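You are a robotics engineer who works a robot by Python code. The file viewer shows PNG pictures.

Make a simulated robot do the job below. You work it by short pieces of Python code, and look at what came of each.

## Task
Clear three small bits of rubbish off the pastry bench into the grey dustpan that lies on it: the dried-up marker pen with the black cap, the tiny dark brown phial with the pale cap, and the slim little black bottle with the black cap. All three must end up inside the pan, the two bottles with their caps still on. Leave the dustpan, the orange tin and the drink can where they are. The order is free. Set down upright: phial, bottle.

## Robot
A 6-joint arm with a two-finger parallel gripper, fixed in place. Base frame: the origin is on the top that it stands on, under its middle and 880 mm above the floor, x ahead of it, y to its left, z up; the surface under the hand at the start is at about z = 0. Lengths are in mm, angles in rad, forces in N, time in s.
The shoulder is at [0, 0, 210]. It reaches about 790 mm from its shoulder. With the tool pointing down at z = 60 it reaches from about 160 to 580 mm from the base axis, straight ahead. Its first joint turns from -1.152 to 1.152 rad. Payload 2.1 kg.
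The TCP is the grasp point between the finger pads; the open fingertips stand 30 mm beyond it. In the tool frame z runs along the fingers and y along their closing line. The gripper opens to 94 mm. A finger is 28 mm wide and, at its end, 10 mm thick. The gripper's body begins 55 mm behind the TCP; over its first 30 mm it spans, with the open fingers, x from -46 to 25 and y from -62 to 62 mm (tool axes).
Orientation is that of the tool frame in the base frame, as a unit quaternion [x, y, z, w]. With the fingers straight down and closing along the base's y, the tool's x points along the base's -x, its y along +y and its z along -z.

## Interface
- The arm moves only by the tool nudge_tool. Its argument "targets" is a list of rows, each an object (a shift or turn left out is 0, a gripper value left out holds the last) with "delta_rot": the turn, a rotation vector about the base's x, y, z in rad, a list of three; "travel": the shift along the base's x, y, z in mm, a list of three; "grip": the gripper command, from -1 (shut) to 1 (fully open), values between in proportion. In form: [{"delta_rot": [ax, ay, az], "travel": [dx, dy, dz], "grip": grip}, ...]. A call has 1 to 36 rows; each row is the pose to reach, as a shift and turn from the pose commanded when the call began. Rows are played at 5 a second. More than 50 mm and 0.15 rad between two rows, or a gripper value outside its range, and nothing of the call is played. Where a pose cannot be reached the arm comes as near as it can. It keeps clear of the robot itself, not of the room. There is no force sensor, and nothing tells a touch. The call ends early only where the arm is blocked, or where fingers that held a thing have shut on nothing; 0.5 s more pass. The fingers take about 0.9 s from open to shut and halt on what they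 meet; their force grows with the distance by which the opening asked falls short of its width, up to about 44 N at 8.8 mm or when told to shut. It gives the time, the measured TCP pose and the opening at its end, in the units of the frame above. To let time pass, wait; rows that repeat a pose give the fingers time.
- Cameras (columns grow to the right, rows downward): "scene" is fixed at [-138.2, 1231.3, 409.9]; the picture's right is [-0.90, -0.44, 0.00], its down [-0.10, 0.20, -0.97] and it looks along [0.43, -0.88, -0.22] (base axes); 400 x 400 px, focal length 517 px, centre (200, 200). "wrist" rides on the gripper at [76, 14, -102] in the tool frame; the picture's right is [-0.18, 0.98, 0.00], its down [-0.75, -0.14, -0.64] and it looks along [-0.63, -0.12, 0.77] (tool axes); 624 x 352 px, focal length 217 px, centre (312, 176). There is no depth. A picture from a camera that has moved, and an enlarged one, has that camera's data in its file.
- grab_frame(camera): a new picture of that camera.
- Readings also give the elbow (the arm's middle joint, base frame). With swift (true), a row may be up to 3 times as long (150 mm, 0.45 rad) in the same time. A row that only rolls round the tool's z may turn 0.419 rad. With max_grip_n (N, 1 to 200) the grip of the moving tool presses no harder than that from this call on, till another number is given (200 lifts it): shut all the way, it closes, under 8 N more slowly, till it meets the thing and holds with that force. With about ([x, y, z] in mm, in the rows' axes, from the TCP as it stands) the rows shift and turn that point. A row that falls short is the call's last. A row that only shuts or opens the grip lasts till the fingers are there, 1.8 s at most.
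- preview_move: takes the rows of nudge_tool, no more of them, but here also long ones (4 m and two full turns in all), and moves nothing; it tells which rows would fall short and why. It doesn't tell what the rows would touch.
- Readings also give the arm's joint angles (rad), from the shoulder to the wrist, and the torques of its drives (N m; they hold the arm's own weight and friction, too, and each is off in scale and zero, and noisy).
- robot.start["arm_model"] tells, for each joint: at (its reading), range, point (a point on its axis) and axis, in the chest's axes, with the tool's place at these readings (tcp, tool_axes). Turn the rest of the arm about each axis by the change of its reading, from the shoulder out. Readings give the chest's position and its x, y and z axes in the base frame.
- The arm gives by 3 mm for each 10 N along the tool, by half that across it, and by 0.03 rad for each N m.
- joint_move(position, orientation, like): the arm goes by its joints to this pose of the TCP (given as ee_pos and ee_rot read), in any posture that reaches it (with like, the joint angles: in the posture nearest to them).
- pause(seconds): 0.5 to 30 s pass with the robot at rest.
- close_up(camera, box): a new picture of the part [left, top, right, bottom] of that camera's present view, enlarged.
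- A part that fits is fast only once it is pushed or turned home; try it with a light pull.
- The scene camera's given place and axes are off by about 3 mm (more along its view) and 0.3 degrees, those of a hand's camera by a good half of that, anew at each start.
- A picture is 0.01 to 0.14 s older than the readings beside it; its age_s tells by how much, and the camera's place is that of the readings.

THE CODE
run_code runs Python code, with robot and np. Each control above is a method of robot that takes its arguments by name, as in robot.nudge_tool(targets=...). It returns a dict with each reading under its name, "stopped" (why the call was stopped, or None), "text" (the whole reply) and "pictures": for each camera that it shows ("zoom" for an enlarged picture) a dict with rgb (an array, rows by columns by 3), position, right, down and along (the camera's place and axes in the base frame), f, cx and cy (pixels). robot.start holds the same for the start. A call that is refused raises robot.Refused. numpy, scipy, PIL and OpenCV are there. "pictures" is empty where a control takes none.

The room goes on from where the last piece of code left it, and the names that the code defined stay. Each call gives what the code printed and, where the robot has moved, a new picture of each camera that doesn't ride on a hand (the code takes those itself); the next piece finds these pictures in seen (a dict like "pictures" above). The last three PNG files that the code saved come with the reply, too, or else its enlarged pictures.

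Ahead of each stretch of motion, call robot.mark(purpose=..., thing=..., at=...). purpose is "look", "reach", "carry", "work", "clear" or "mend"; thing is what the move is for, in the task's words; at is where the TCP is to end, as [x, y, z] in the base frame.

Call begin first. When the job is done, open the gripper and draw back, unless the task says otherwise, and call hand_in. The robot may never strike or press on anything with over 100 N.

Request:
begin()

```text
The code runs in /workdir/runs/start0.
time_s: 0.0
ee_pos: [334.1, 82.3, 325.1]
ee_rot: [0.0, 1.0, 0.0, 0.001]
finger_gap: 94.1
joint angles: [-0.241, 0.007, 0.0, 1.323, 0.0, 1.569, 0.241]
joint torques: [-0.31, -5.95, -0.33, -6.4, -0.05, -0.04, -0.03]
elbow: [2.2, 0.3, 458.6]
chest position: [1.1, 0.6, 210.2]
chest axes: [[1.0, 0.0, 0.0], [0.0, 1.0, 0.0], [0.0, 0.0, 1.0]]
at 0 s; pictures: scene
```

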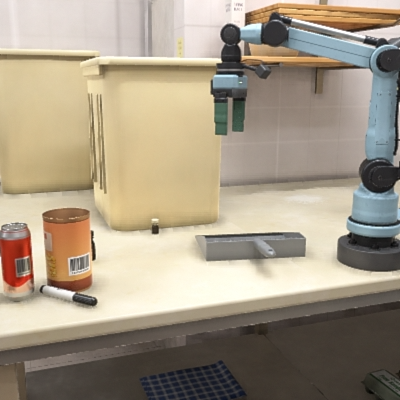

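```python
from PIL import Image
import json
print(robot.start.keys())
print(robot.start['arm_model'])
def save(p,name,scale=1):
    im=Image.fromarray(np.asarray(p['rgb']).astype(np.uint8))
    if scale!=1: im=im.resize((int(im.width*scale),int(im.height*scale)),Image.LANCZOS)
    im.save(name)
def meta(p): return {k:v for k,v in p.items() if k!='rgb'}
r=robot.grab_frame(camera='wrist'); W0=r['pictures']['wrist']; print(r['text']); print(meta(W0)); save(W0,'w0.png',2)
r=robot.close_up(camera='scene',box=[0,190,130,320]); Z1=r['pictures']['zoom']; print(meta(Z1), Z1['rgb'].shape); save(Z1,'z1.png')
r=robot.close_up(camera='scene',box=[185,185,315,315]); Z2=r['pictures']['zoom']; print(meta(Z2)); save(Z2,'z2.png')
S0=robot.start['pictures']['scene']; print(meta(S0))
```

```text
dict_keys(['stopped', 'text', 'time_s', 'ee_pos', 'ee_rot', 'finger_gap', 'joint angles', 'joint torques', 'elbow', 'chest position', 'chest axes', 'pictures', 'arm_model'])
{'at': [-0.24051, 0.00646, 0.0, 1.32279, 0.00017, 1.56853, 0.24033], 'range': [[-1.11701, 1.11701], [-0.90757, 1.46608], [0.0, 0.0], [0.48869, 2.9147], [-2.86234, 2.86234], [-2.00713, 2.00713], [-3.00197, 3.00197]], 'point': [[0.0, 0.0, -110.0], [0.0, 0.0, 0.0], [0.5, 0.1, 75.0], [1.6, 0.4, 250.0], [236.9, 58.1, 311.4], [334.1, 81.9, 311.4], [334.2, 81.9, 250.4]], 'axis': [[0.0, 0.0, -1.0], [0.0, 0.0, 0.0], [0.0, 0.0, 0.0], [0.0, 0.0, 0.0], [0.9712, 0.2381, 0.0], [-0.2381, 0.9712, 0.0001], [0.0021, 0.0006, -1.0]], 'slides': [False, False, False, False, False, False, False], 'tcp': [334.5, 82.0, 115.4], 'tool_axes': [[-1.0, -0.0002, -0.0021], [-0.0002, 1.0, 0.0006], [0.0021, 0.0006, -1.0]]}
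taken
{'position': array([257.1,  95.6, 427.5]), 'right': array([0.1848, 0.9827, 0.0017]), 'down': array([ 0.7516, -0.1424,  0.6441]), 'along': array([ 0.6333, -0.1178, -0.7649]), 'f': 216.6, 'cx': 312.0, 'cy': 176.0, 'age_s': 0.033}
{'position': array([-138.2, 1231.3,  409.9]), 'right': array([-0.8995, -0.4369,  0.    ]), 'down': array([-0.0976,  0.2008, -0.9748]), 'along': array([ 0.4259, -0.8768, -0.2233]), 'f': 1589.9, 'cx': 615.4, 'cy': 30.8, 'age_s': 0.089} (400, 400, 3)
{'position': array([-138.2, 1231.3,  409.9]), 'right': array([-0.8995, -0.4369,  0.    ]), 'down': array([-0.0976,  0.2008, -0.9748]), 'along': array([ 0.4259, -0.8768, -0.2233]), 'f': 1589.9, 'cx': 46.2, 'cy': 46.2, 'age_s': 0.089}
{'position': array([-138.2, 1231.3,  409.9]), 'right': array([-0.8995, -0.4369,  0.    ]), 'down': array([-0.0976,  0.2008, -0.9748]), 'along': array([ 0.4259, -0.8768, -0.2233]), 'f': 516.7, 'cx': 200.0, 'cy': 200.0, 'age_s': 0.089}
at 0 s; pictures: w0.png, z1.png, z2.png
```

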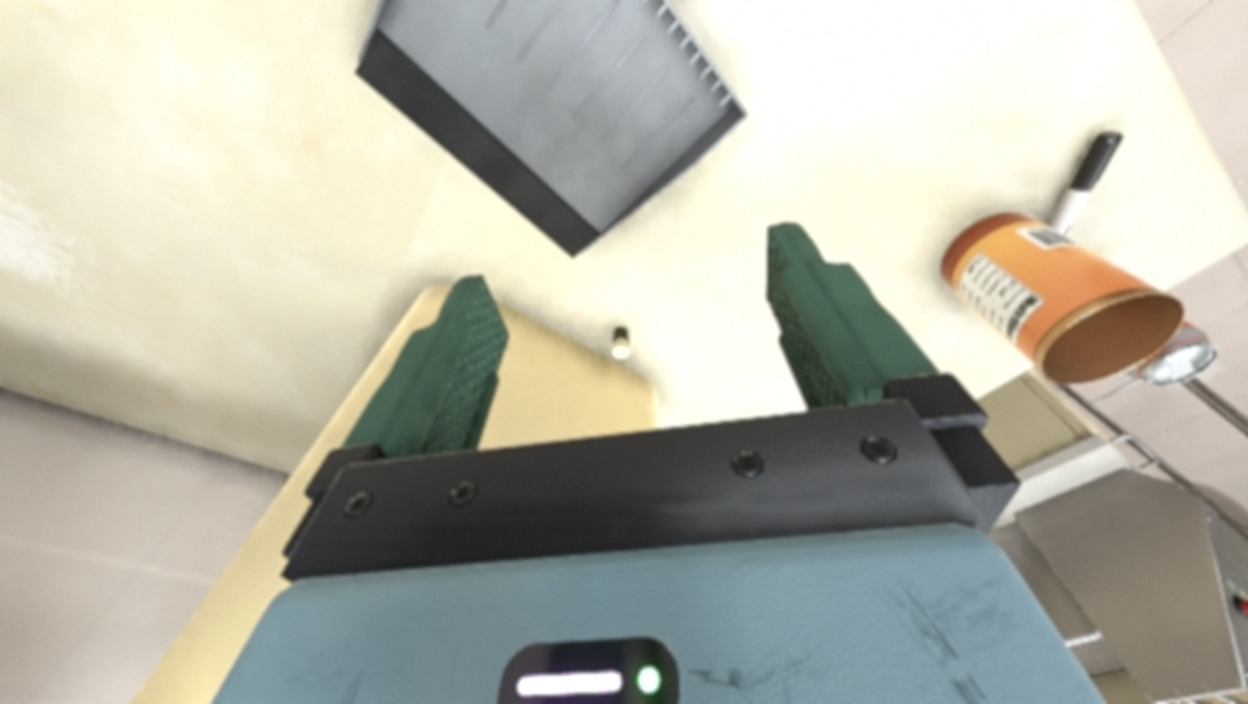

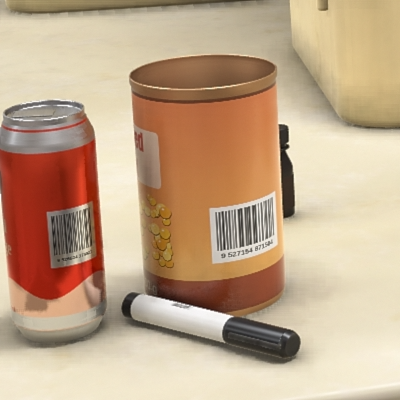

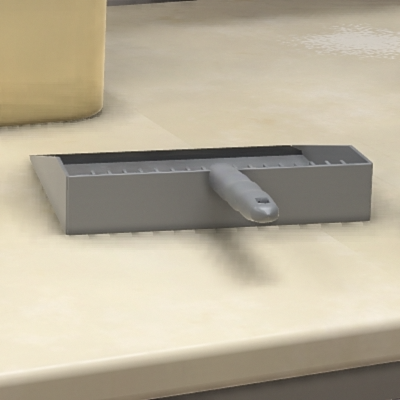

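```python
def ray(p,u,v):
    d=np.array(p['along'])+np.array(p['right'])*(u-p['cx'])/p['f']+np.array(p['down'])*(v-p['cy'])/p['f']
    return np.array(p['position'],float), d/np.linalg.norm(d)
def onz(p,u,v,z=0):
    o,d=ray(p,u,v); return o+d*(z-o[2])/d[2]
def proj(p,P):
    q=np.array(P,float)-p['position']; 
    return np.array([p['cx']+p['f']*(q@p['right'])/(q@p['along']), p['cy']+p['f']*(q@p['down'])/(q@p['along'])])
def tri(*obs):
    A=np.zeros((3,3));b=np.zeros(3)
    for p,u,v in obs:
        o,d=ray(p,u,v);M=np.eye(3)-np.outer(d,d);A+=M;b+=M@o
    X=np.linalg.solve(A,b)
    res=[np.linalg.norm(np.cross(X-ray(p,u,v)[0],ray(p,u,v)[1])) for p,u,v in obs]
    return X,res
def zoom(cam,box,name,scale=2):
    p=robot.close_up(camera=cam,box=box)['pictures']['zoom']; save(p,name,scale); return p
np.set_printoptions(precision=3,suppress=True)
ZB=zoom('scene',[66,215,121,270],'a.png')
ZP=zoom('scene',[130,200,180,250],'b.png')
ZM=zoom('scene',[32,260,104,332],'c.png')
```

```text
at 0 s; pictures: a.png, b.png, c.png
```

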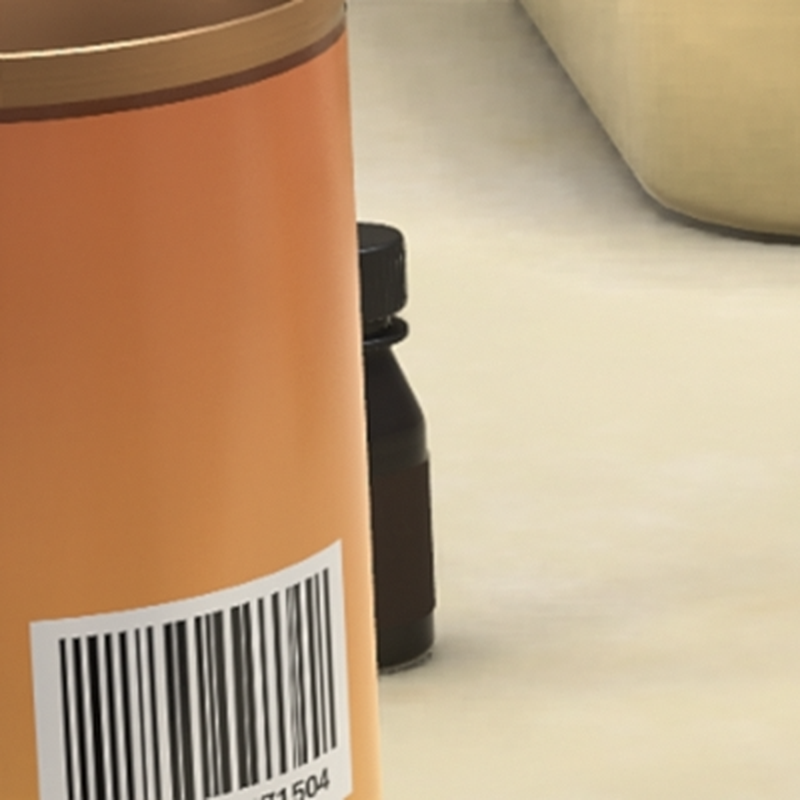

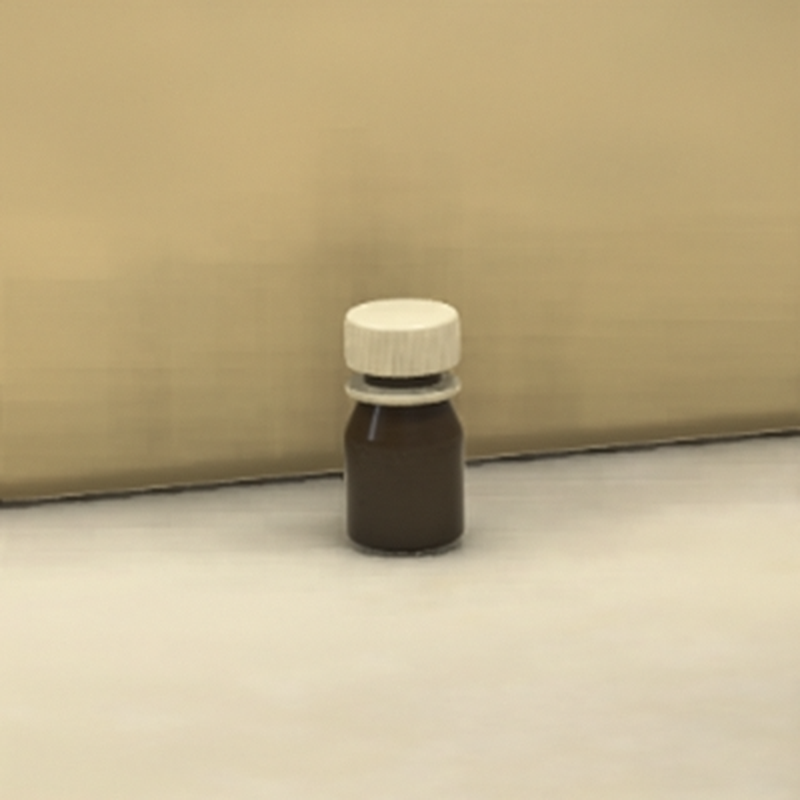

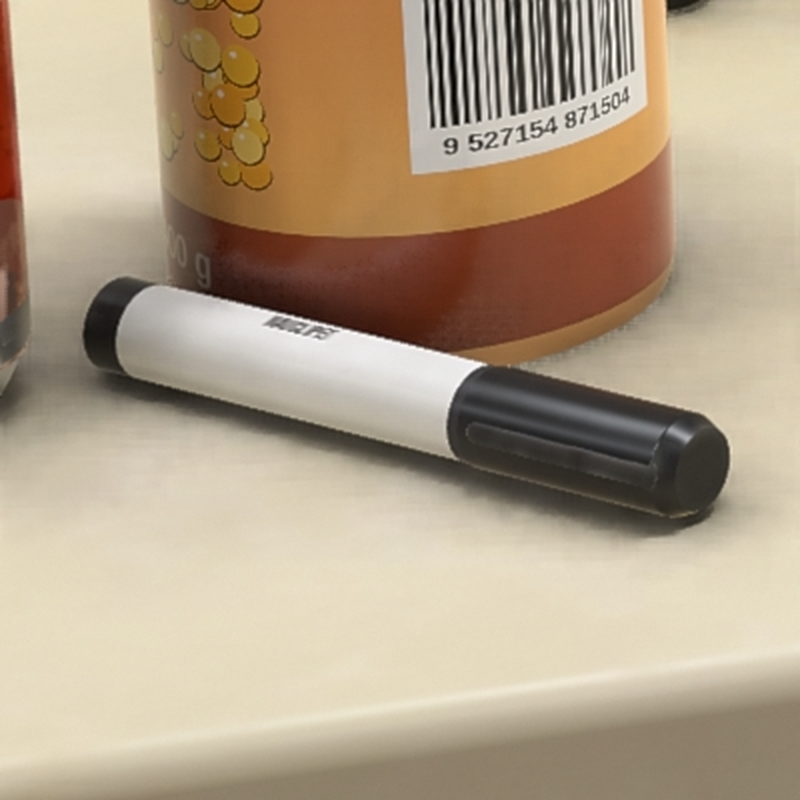

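```python
WP=zoom('wrist',[280,150,351,190],'a.png')
WM=zoom('wrist',[440,50,624,205],'b.png')
WD=zoom('wrist',[160,0,400,135],'c.png')
for p in (WP,WM,WD): print(p['rgb'].shape, p['f'])
print('phial base front',onz(ZP,203,278), 'center',onz(ZP,203,269.5))
print('phial top', tri((ZP,201,157),(W0,310.5,175)))
print('bottle right',onz(ZB,217,323),'front',onz(ZB,190,335))
print('marker',onz(ZM,350,233,9.5),onz(ZM,55,162,9))
print('bin base',onz(ZP,0,252),onz(ZP,399,215))
print('tin base', onz(Z1,213,316), onz(Z1,283,291), 'can', onz(Z1,60,345))
print('pan', onz(Z2,66,234),onz(Z2,370,220),onz(Z2,30,156))
print('pan w',onz(W0,179,36),onz(W0,287,128))
```

```text
(352, 624, 3) 1903.7
(352, 624, 3) 491.9
(352, 624, 3) 563.2
phial base front [567.092  59.784   0.   ] center [572.308  51.008   0.   ]
phial top (array([581.787,  32.336,  33.533]), [np.float64(1.7789160721370054), np.float64(1.7789160721372177)])
bottle right [590.208 295.542  -0.   ] front [590.958 308.724   0.   ]
marker [429.663 510.254   9.5  ] [562.516 505.784   9.   ]
bin base [647.319  63.654   0.   ] [543.756 -39.303   0.   ]
tin base [516.605 479.572   0.   ] [502.062 425.497   0.   ] can [572.163 556.749   0.   ]
pan [350.091 191.517   0.   ] [150.142  58.454   0.   ] [465.922  20.473   0.   ]
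pan w [ 269.404 -131.906    0.   ] [466.845   1.577   0.   ]
at 0 s; pictures: a.png, b.png, c.png
```

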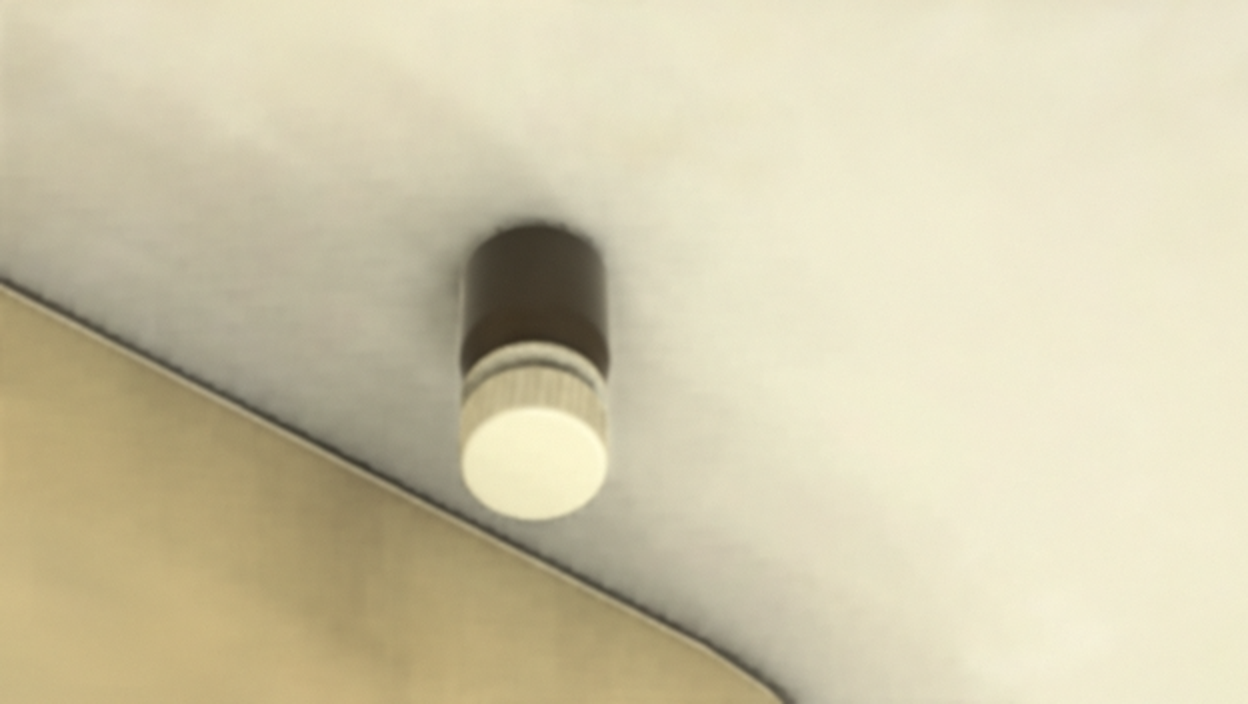

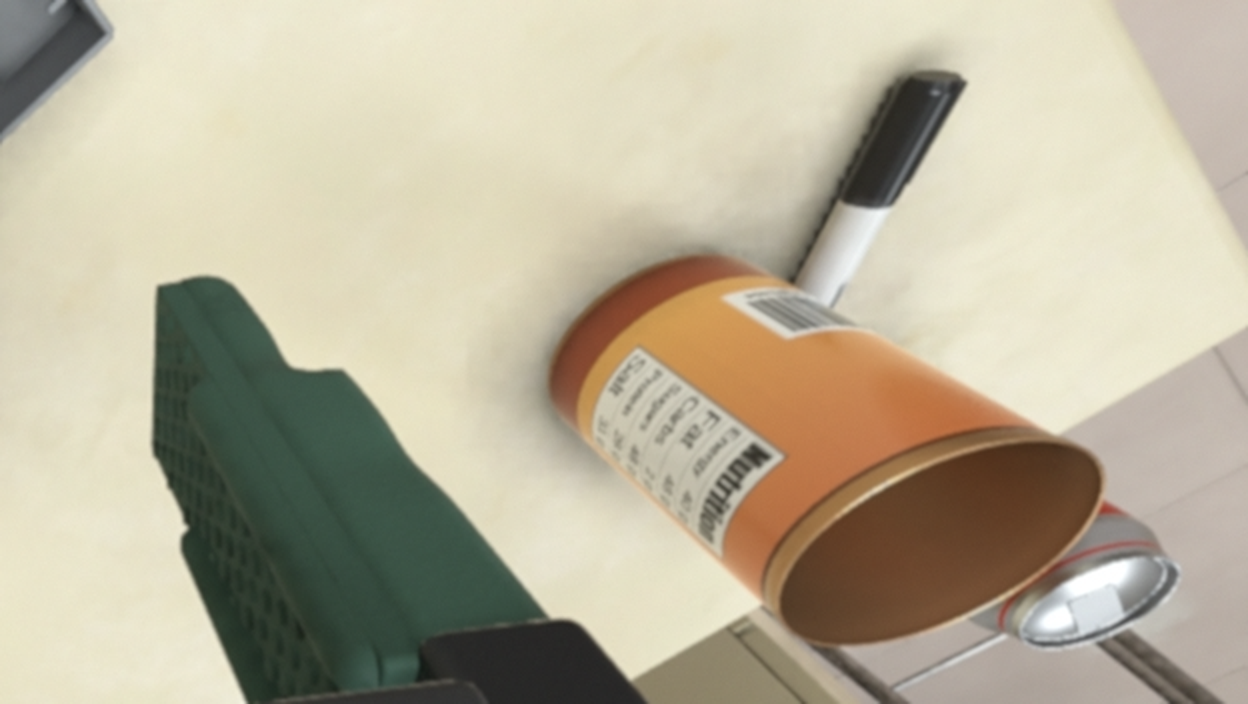

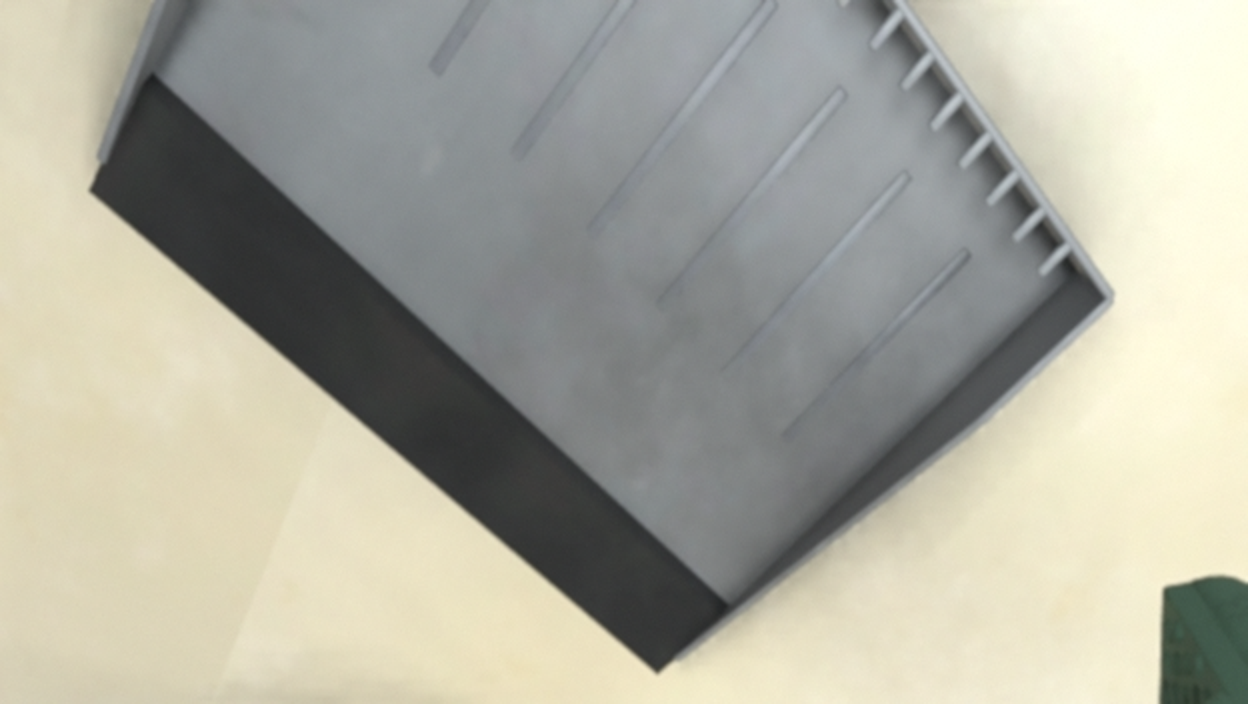

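```python
print('lip corner',tri((Z2,30,156),(WD,328.5,336)), onz(WD,328.5,336))
print('lip corner2',onz(WD,45,95))
print('back top corner',tri((Z2,66,177),(WD,556,148.5)))
print('phial top',tri((ZP,201,157),(WP,267.5,231.5)))
print('phial base near',onz(WP,268,111))
print('marker cap end',tri((ZM,350,233),(WM,470,39)),onz(WM,470,39,9.5))
print('marker cap joint',tri((ZM,240,206),(WM,433,104)),onz(WM,433,104,12))
print('tin top',tri((Z1,203,73),(WM,467,268)))
print('can top',tri((Z1,44,110),(WM,550,300)))
print('bin base w',onz(WP,0,140),onz(WP,200,243),onz(WP,350,322),onz(WP,397,351))
ZBin=zoom('scene',[60,40,260,240],'a.png')
ZR=zoom('scene',[190,10,330,150],'b.png')
ZD=zoom('scene',[190,215,260,285],'c.png')
```

```text
lip corner (array([475.317,  -1.993,  -8.059]), [np.float64(1.7558613498321716), np.float64(1.7558613498321025)]) [469.456  -0.587   0.   ]
lip corner2 [ 269.59  -135.112    0.   ]
back top corner (array([353.667, 179.695,  40.882]), [np.float64(2.013906677618432), np.float64(2.0139066776183667)])
phial top (array([583.763,  31.221,  33.872]), [np.float64(0.3809138650356057), np.float64(0.3809138650357768)])
phial base near [568.162  34.078   0.   ]
marker cap end (array([435.175, 505.005,   7.207]), [np.float64(1.4148584531615078), np.float64(1.4148584531614268)]) [435.628 503.964   9.5  ]
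marker cap joint (array([485.821, 501.034,   6.378]), [np.float64(2.156841895387446), np.float64(2.1568418953872914)]) [485.053 497.494  12.   ]
tin top (array([543.469, 443.934, 150.842]), [np.float64(0.3740348098808458), np.float64(0.3740348098809553)])
can top (array([596.429, 531.592, 142.926]), [np.float64(1.304229437869733), np.float64(1.3042294378696284)])
bin base w [564.076 -42.205   0.   ] [612.01    5.174   0.   ] [651.685  43.559   0.   ] [666.522  55.905   0.   ]
at 0 s; pictures: a.png, b.png, c.png
```

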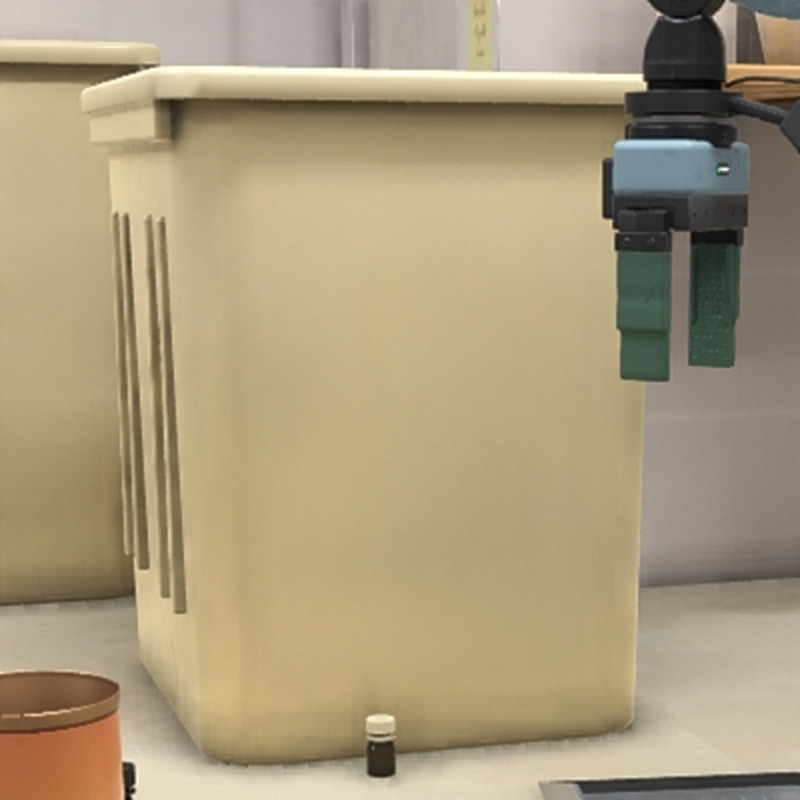

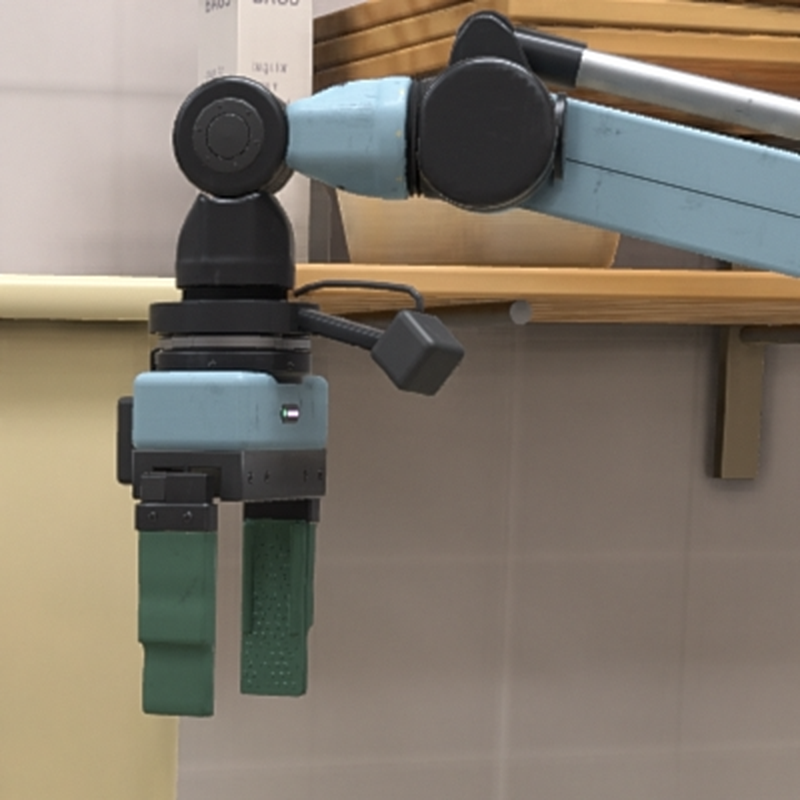

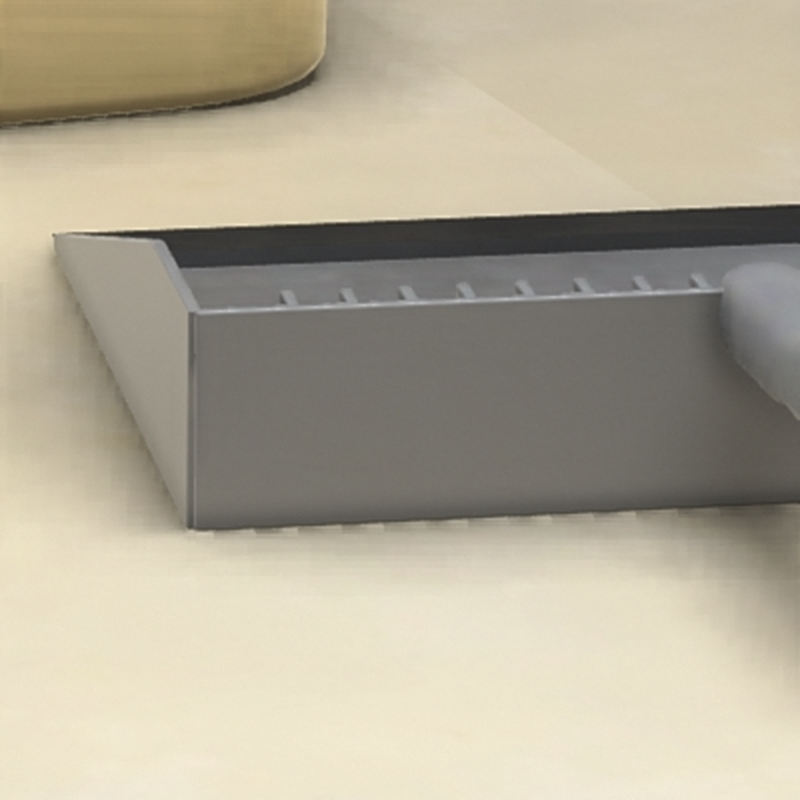

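```python
from scipy.spatial.transform import Rotation as Rot, Slerp
def onplane(p,u,v,P0,n):
    o,d=ray(p,u,v); n=np.array(n,float); return o+d*((np.array(P0)-o)@n)/(d@n)
T0=np.array(robot.start['ee_pos'])
for nm,(u,v),y in [('cam c',(418,351),98),('cam r',(464,352),98),('cam b',(428,395),105),('cam t',(415,310),98),('cam l',(372,352),98),('tipL',(143,714),139.3),('tipR',(206,716),139.3),('far tip L',(241,693),35.3),('far tip R',(303,696),35.3),('wrist',(226,137),82.3+33)]:
    print(nm,onplane(ZR,u/2,v/2,[0,y,0],[0,1,0])-T0)
# tin and can radius
for nm,c,(u1,v1),(u2,v2) in [('tin',[543.5,444,151],(129,76),(278,68)),('can',[596,531,100],(-2,150),(95,145))]:
    for u,v in ((u1,v1),(u2,v2)):
        o,d=ray(Z1,u,v); n=np.cross(d,[0,0,1]); n/=np.linalg.norm(n); print(nm,(np.array(c)-o)@n)
print('bin base',[onz(ZBin,u/2,v/2,-3) for u,v in [(240,765),(450,752),(610,735),(634,722),(205,752),(140,665)]])
print('bin base w', onz(W0,215,143), onz(W0,326,190))
R0=Rot.from_quat([0,1,0,0])
def ori(h,t,r=0): return Rot.from_euler('z',h,degrees=True)*Rot.from_euler('x',r,degrees=True)*Rot.from_euler('y',-t,degrees=True)*R0
cmdP=T0.copy(); cmdR=Rot.from_quat(robot.start['ee_rot']); cmdG=1.0
def row(P,R,g=None):
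    d={'travel':[float(x) for x in np.array(P)-cmdP],'delta_rot':[float(x) for x in (R*cmdR.inv()).as_rotvec()]}
    if g is not None: d['grip']=float(g)
    return d
def prev(*poses):
    r=robot.preview_move(targets=[row(P,R) for P,R in poses]); return r
r=prev(([400,495,90],ori(2,47,4)),([442,502,33],ori(2,47,4))); print(r)
```

```text
cam c [-78.854  15.7   107.09 ]
cam r [-97.67   15.7   106.558]
cam b [-85.859  22.7    90.269]
cam t [-77.175  15.7   122.649]
cam l [-59.797  15.7   106.863]
tipL [ 19.58  57.   -35.24]
tipR [ -8.07   57.    -34.827]
far tip L [ 19.735 -47.    -35.514]
far tip R [ -9.127 -47.    -35.626]
wrist [ -3.585  33.    188.656]
tin 46.35071638597329
tin -47.86735238958647
can 28.651793055898516
can -28.262556515712586
bin base [array([679.926,  65.387,  -3.   ]), array([562.344, -28.772,  -3.   ]), array([ 477.29 , -121.088,   -3.   ]), array([ 476.2  , -162.727,   -3.   ]), array([721.788,  48.672,  -3.   ]), array([ 928.793, -148.459,   -3.   ])]
bin base w [ 472.896 -169.765    0.   ] [667.259  58.069   0.   ]
{'stopped': None, 'text': 'every row is in reach', 'every row is in reach': '', 'pictures': {}}
at 0 s; pictures: scene
```

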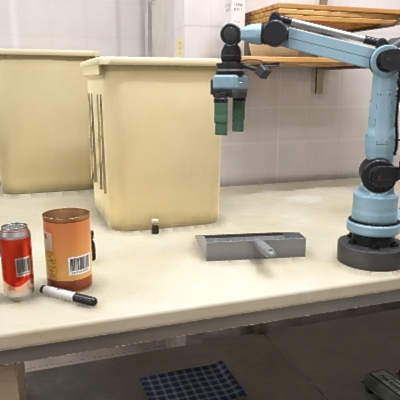

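```python
obs=[((143,714),[14,57,-30]),((206,716),[-14,57,-30]),((241,693),[14,-47,-30]),((303,696),[-14,-47,-30])]
a=np.mean([ray(ZR,u/2,v/2)[1] for (u,v),_ in obs],0); b=np.mean([(T0+np.array(q)-ZR['position'])/np.linalg.norm(T0+np.array(q)-ZR['position']) for _,q in obs],0)
a/=np.linalg.norm(a); b/=np.linalg.norm(b)
SC=Rot.from_rotvec(np.cross(a,b)); print(np.degrees(SC.as_rotvec()))
def sc(p):
    q=dict(p)
    for k in ('right','down','along'): q[k]=SC.apply(np.array(p[k]))
    return q
print('lip corner',tri((sc(ZD),26.5,117),(WD,328.5,336)), onz(sc(ZD),26.5,117))
print('back top corner',tri((sc(ZD),96,157),(WD,556,148.5)), onz(sc(ZD),96,264))
print('back other',onz(sc(Z2),370,220))
print('phial top',tri((sc(ZP),201,157),(WP,267.5,231.5)),onz(sc(ZP),203,269.5))
print('marker cap end',tri((sc(ZM),350,233),(WM,470,39)),onz(sc(ZM),350,233,10))
print('marker tail',onz(sc(ZM),57,162,9.5))
print('tin top',tri((sc(Z1),203,73),(WM,467,268)), onz(sc(Z1),213,316))
print('can top',tri((sc(Z1),44,110),(WM,550,300)),onz(sc(Z1),60,345))
print('bottle right',onz(sc(ZB),217,323),'front',onz(sc(ZB),190,335))
print('bin base',onz(sc(ZP),0,252),onz(sc(ZP),399,215))
A=np.array([269.6,-135.1]);B=np.array([469.5,-.6]); U=(B-A)/np.linalg.norm(B-A); V=np.array([U[1],-U[0]]); print(U,V)
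for h,P in [(34,[285,20,34]),(0,[270,20,34]),(-20,[270,40,34]),(-56,[290,70,34]),(60,[280,0,34]),(80,[300,0,34]),(-100,[330,90,34]),(-146,[330,70,34])]:
    print(h,prev(([P[0],P[1],150],ori(h,47,4)),(P,ori(h,47,4)))['text'])
```

```text
[-0.224 -0.069 -0.235]
lip corner (array([469.666,  -0.425,   0.349]), [np.float64(0.36170963843045234), np.float64(0.3617096384304199)]) [470.698  -1.761   0.   ]
back top corner (array([350.292, 177.674,  46.671]), [np.float64(0.00021849337969042656), np.float64(0.00021849337984900376)]) [350.617 176.58   -0.   ]
back other [149.293  41.345   0.   ]
phial top (array([576.617,  32.347,  41.484]), [np.float64(0.29075001406885503), np.float64(0.290750014068896)]) [577.533  30.453   0.   ]
marker cap end (array([433.154, 501.027,  10.902]), [np.float64(1.850643332650005), np.float64(1.8506433326500262)]) [431.477 500.871  10.   ]
marker tail [564.983 495.181   9.5  ]
tin top (array([540.383, 439.989, 154.388]), [np.float64(0.7918131727512422), np.float64(0.7918131727512328)]) [520.016 468.34    0.   ]
can top (array([593.484, 527.559, 146.106]), [np.float64(0.729040675432018), np.float64(0.7290406754318595)]) [575.992 546.393   0.   ]
bottle right [594.996 280.421   0.   ] front [595.718 293.866   0.   ]
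bin base [653.694  42.837   0.   ] [548.761 -61.981   0.   ]
[0.83  0.558] [ 0.558 -0.83 ]
34 would fall short: row 2 (row 2: joint 3 at its end (1 is at the shoulder); short by 48.0 mm and 0.0 rad; no clear posture reaches the last pose from here; it does with the tool turned by [-0.297, 0.436, 0.035] rad about the base axes)
0 would fall short: row 1, 2 (row 1: joint 2 at its end (1 is at the shoulder); short by 16.0 mm and 0.07 rad; no clear posture reaches the last pose from here; it does with the tool turned by [0.0, 0.524, 0.035] rad about the base axes)
-20 would fall short: row 2 (row 2: the arm would meet the robot's body; short by 92.0 mm and 0.0 rad; no clear posture reaches the last pose from here; it does with the tool turned by [-0.105, 0.454, -0.244] rad about the base axes)
-56 would fall short: row 2 (row 2: joint 3 at its end (1 is at the shoulder); short by 20.0 mm and 0.0 rad; no clear posture reaches the last pose from here; it does with the tool turned by [-0.087, 0.157, -0.192] rad about the base axes)
60 would fall short: row 2 (row 2: joint 3 at its end (1 is at the shoulder); short by 29.0 mm and 0.0 rad; no clear posture reaches the last pose from here; it does with the tool turned by [-0.227, 0.122, 0.017] rad about the base axes)
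80 every row is in reach
-100 would fall short: row 1, 2 (row 1: joint 5 at its end (1 is at the shoulder); short by 8.0 mm and 0.087 rad; no clear posture reaches the last pose from here; it does with the tool turned by [0.262, -0.052, 0.017] rad about the base axes)
-146 would fall short: row 1, 2 (row 1: joint 5 at its end (1 is at the shoulder); short by 62.0 mm and 0.942 rad; no clear posture reaches the last pose from here; it does with the tool turned by [0.297, -0.436, 0.035] rad about the base axes)
at 0 s; pictures: scene
```

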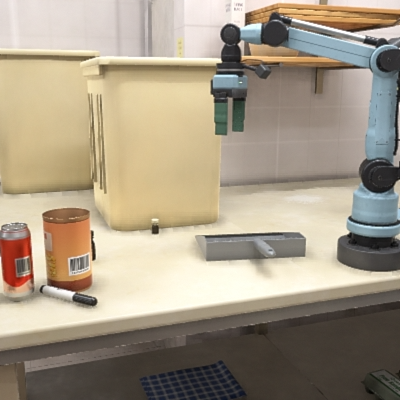

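```python
cur=np.array([*cmdP,0,0,0],float)   # x,y,z,heading,tilt,roll
def gval(mm): return float(np.clip(-1+2*mm/94,-1,1))
def plan(wps,step=38,rstep=0.11,blend=0.45,ramp=3.0):
    W=[cur.copy()]+[np.array(w,float) for w in wps]
    pts=[W[0]]
    for i in range(1,len(W)-1):
        l1=np.linalg.norm(W[i][:3]-W[i-1][:3]); l2=np.linalg.norm(W[i+1][:3]-W[i][:3])
        r1=min(blend*l1,1.5*l2); r2=min(blend*l2,1.5*l1)
        a=W[i]+(W[i-1]-W[i])*r1/l1; b=W[i]+(W[i+1]-W[i])*r2/l2
        s=pts[-1]; pts+=[s+(a-s)*t for t in np.linspace(0,1,30)[1:]]
        pts+=[(1-t)**2*a+2*t*(1-t)*W[i]+t*t*b for t in np.linspace(0,1,30)[1:]]
    s=pts[-1]; pts+=[s+(W[-1]-s)*t for t in np.linspace(0,1,30)[1:]]
    pts=np.array(pts); Rs=[ori(*p[3:]) for p in pts]
    d=[max(np.linalg.norm(pts[i+1,:3]-pts[i,:3])/step,(Rs[i+1]*Rs[i].inv()).magnitude()/rstep,1e-9) for i in range(len(pts)-1)]
    S=np.r_[0,np.cumsum(d)]
    n=2
    while True:
        k=np.arange(n)+0.5; v=np.minimum(1,np.minimum(k/ramp,(n-k)/ramp))
        if v.sum()>=S[-1]: break
        n+=1
    s=np.cumsum(v)/v.sum()*S[-1]
    return np.array([np.interp(s,S,pts[:,j]) for j in range(6)]).T
def rows_of(path,g=None,gspan=(0,1)):
    out=[]
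    for i,p in enumerate(path):
        f=np.clip(((i+1)/len(path)-gspan[0])/(gspan[1]-gspan[0]),0,1)
        out.append(row(p[:3],ori(*p[3:]),None if g is None else cmdG+(g-cmdG)*f))
    return out
def report(r):
    e=(Rot.from_quat(r['ee_rot'])*cmdR.inv()).as_rotvec()
    print('t',r['time_s'],'stopped',r['stopped'],'pos',r['ee_pos'],'err',np.array(r['ee_pos'])-cmdP,'roterr',e,'gap',r['finger_gap'],'q',r['joint angles'],'tq',r['joint torques'])
def check(wps,**k):
    path=plan(wps,**k); t=robot.preview_move(targets=rows_of(path))['text']; print(len(path),t); return path
def go(wps,g=None,gspan=(0,1),**k):
    global cur,cmdP,cmdR,cmdG,last
    path=plan(wps,**k); rows=rows_of(path,g,gspan)
    t=robot.preview_move(targets=rows)['text']
    assert 'every row is in reach' in t,t
    last=robot.nudge_tool(targets=rows)
    cur=path[-1].copy(); cmdP=cur[:3].copy(); cmdR=ori(*cur[3:])
    if g is not None: cmdG=g
    report(last); return last
def grip(g,**k):
    global cmdG,last
    last=robot.nudge_tool(targets=[{'grip':g}],**k); cmdG=g; report(last); return last
def wrist(name='w.png'):
    p=robot.grab_frame(camera='wrist')['pictures']['wrist']; save(p,name,2); return p
oM=(0,44,5)
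GM=np.array([458,501,4])-ori(*oM).apply([14,0,30]); print(GM)
pre=GM+[-25,-4,55]
check([[*pre,*oM],[*GM,*oM]])
robot.mark(purpose='reach',thing='marker pen',at=[float(x) for x in pre])
go([[390,430,175,0,38,4],[*pre,*oM]],g=gval(44),gspan=(0.2,0.8))
W1=wrist()
print(meta(W1))
```

```text
[447.231 498.272  35.186]
18 every row is in reach
t 3.6 stopped None pos [422.5, 493.6, 91.3] err [ 0.269 -0.672  1.114] roterr [-0.002  0.005 -0.002] gap 44.2 q [-1.033, 1.126, 0.0, 1.92, -0.665, 1.152, 1.215] tq [0.1, -14.01, -0.38, -6.46, -0.57, -0.5, -0.05]
{'position': array([296.4, 505.1, 112.3]), 'right': array([0.133, 0.968, 0.212]), 'down': array([ 0.099, -0.226,  0.969]), 'along': array([ 0.986, -0.108, -0.126]), 'f': 216.6, 'cx': 312.0, 'cy': 176.0, 'age_s': 0.039}
at 4 s; pictures: scene, w.png
```

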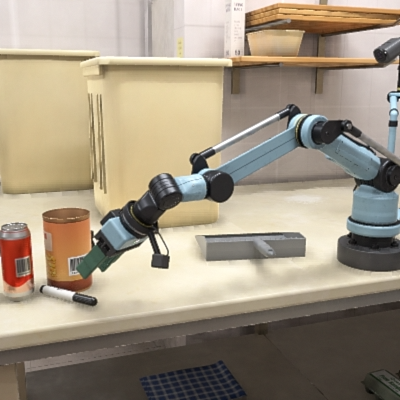

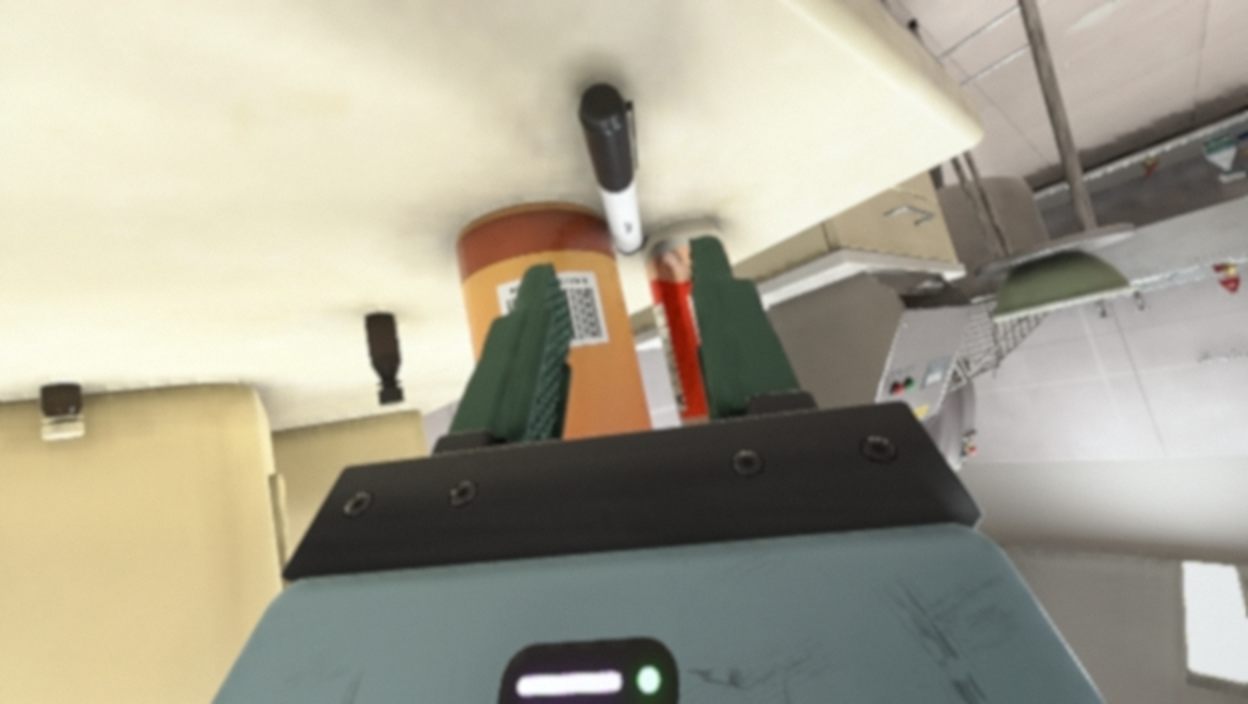

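```python
W1M=zoom('wrist',[210,30,420,148],'a.png')
W1B=zoom('wrist',[135,147,248,211],'b.png')
Z3=zoom('scene',[35,225,135,325],'c.png')
W1P=robot.close_up(camera='wrist',box=[0,175,106,235])['pictures']['zoom']
W1Bin=robot.close_up(camera='wrist',box=[0,172,319,352])['pictures']['zoom']
ZBin2=robot.close_up(camera='scene',box=[60,40,260,240])['pictures']['zoom']
P1=np.array(last['ee_pos']);R1=Rot.from_quat(last['ee_rot'])
```

```text
at 4 s; pictures: a.png, b.png, c.png
```

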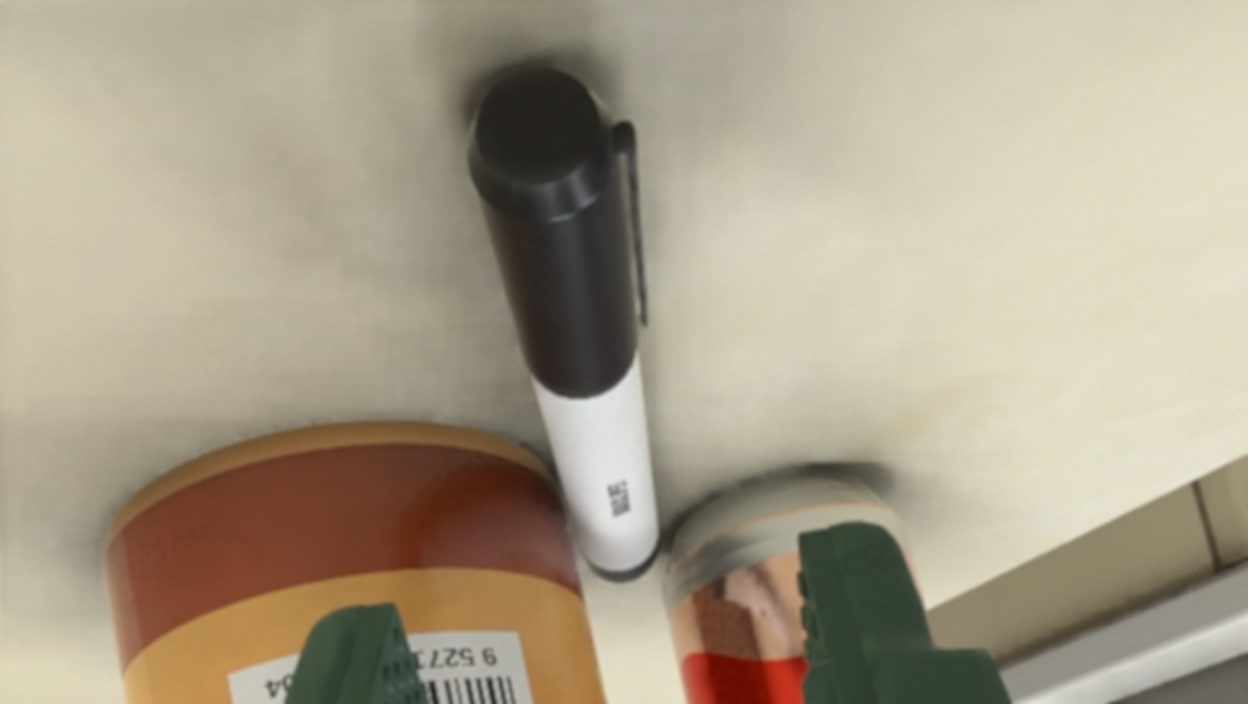

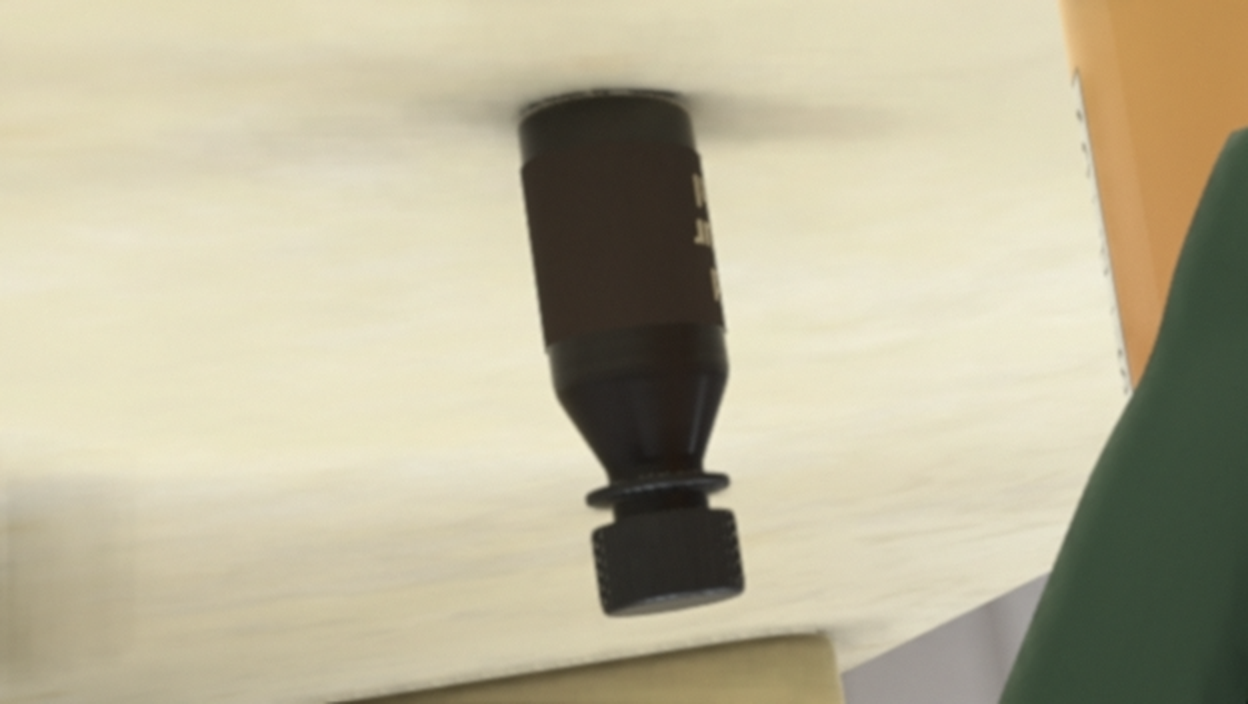

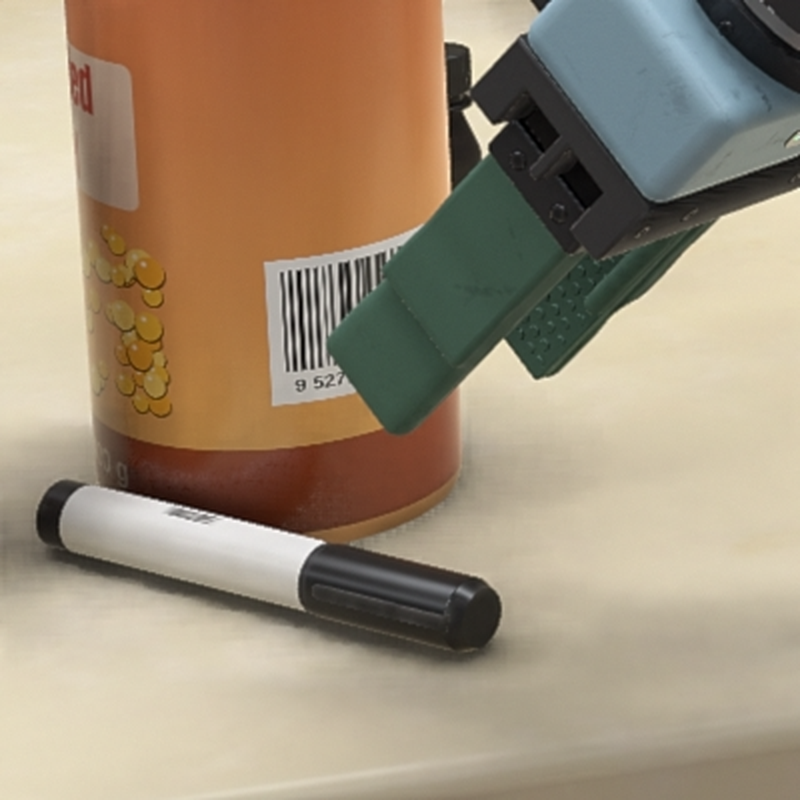

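```python
print('cap end',tri((W1M,269,62),(sc(ZM),350,233),(WM,470,39)), tri((W1M,269,62),(sc(ZM),350,233)))
for nm,(u1,v1),(u2,v2) in [('cap0',(469,150),(613,140)),('cap1',(528,365),(638,350)),('tail',(580,545),(659,535))]:
    a=onz(W1M,u1/2,v1/2,10.5);b=onz(W1M,u2/2,v2/2,10.5);print(nm,(a+b)/2,np.linalg.norm(a-b))
print('clip',onz(W1M,642/2,230/2,12))
for q in ([14,22,30],[14,-22,30],[14,32,30],[-14,32,30]):
    X=P1+R1.apply(q); print(q,X,proj(W1M,X)*2,proj(sc(Z3),X)*2)
print('bottle base c',onz(W1B,604/2,110/2),'front',onz(W1B,604/2,88/2))
print('bottle top',tri((W1B,675/2,601/2),(sc(ZB),352/2,235/2)))
def rad(p,c,u,v):
    o,d=ray(p,u,v); n=np.cross(d,[0,0,1]); n/=np.linalg.norm(n); return (np.array(c)-o)@n
c=tri((W1B,675/2,601/2),(sc(ZB),352/2,235/2))[0]
print(rad(W1B,c,535/2,260/2),rad(W1B,c,714/2,240/2),rad(sc(ZB),c,433/2,550/2),'cap',rad(W1B,c,597/2,570/2),rad(W1B,c,740/2,550/2),rad(sc(ZB),c,407/2,270/2))
n=np.array([c[0]-296,c[1]-505,0])
print('shoulder',onplane(W1B,641/2,380/2,c,n),'ring',onplane(W1B,658/2,490/2,c,n))
```

```text
cap end (array([432.879, 501.033,  10.342]), [np.float64(1.1252429791699206), np.float64(1.3478840505089307), np.float64(2.390813568264836)]) (array([431.45 , 500.907,  10.022]), [np.float64(0.00213733958532994), np.float64(0.002137339585388535)])
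cap0 [434.356 500.71   10.5  ] 17.198225343274455
cap1 [483.136 498.073  10.5  ] 17.38116093292957
tail [560.106 494.075  10.5  ] 17.63245653543125
clip [453.36  510.267  12.   ]
[14, 22, 30] [433.18  518.159  61.927] [792.077 516.941] [417.72  430.531]
[14, -22, 30] [433.07  474.318  58.187] [401.365 585.192] [533.947 384.363]
[14, 32, 30] [433.205 528.123  62.776] [884.892 500.728] [389.943 441.565]
[-14, 32, 30] [453.436 526.427  82.06 ] [895.758 715.888] [318.925 345.065]
bottle base c [602.496 289.565   0.   ] front [594.137 295.929   0.   ]
bottle top (array([599.858, 290.869,  71.82 ]), [np.float64(0.5419078340551073), np.float64(0.5419078340550517)])
-10.464171866747856 11.68602057984763 -10.77233199611884 cap -8.392258055704833 9.069934389759355 -8.682275759792946
shoulder [599.922 290.96   40.065] ring [599.977 291.037  55.732]
at 4 s; pictures: none, as the robot has not moved
```

```python
oM=(-1,44,4)
GM=np.array([459,500.8,2.3])-ori(*oM).apply([14,0,30]); print(GM)
robot.mark(purpose='reach',thing='marker pen',at=[float(x) for x in GM])
go([[*GM,*oM]],g=gval(37),gspan=(0,0.6),step=25)
W2=zoom('wrist',[210,70,420,188],'a.png')
Z4=zoom('scene',[35,235,135,335],'c.png')
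```

```text
[448.195 498.805  33.529]
t 5.1 stopped None pos [449.3, 497.6, 34.2] err [ 1.105 -1.205  0.671] roterr [ 0.005 -0.003 -0.002] gap 38.6 q [-1.004, 1.379, 0.0, 1.909, -0.668, 1.15, 1.203] tq [-0.63, -14.03, -0.4, -6.7, -0.72, -0.42, -0.02]
at 5 s; pictures: scene, a.png, c.png
```

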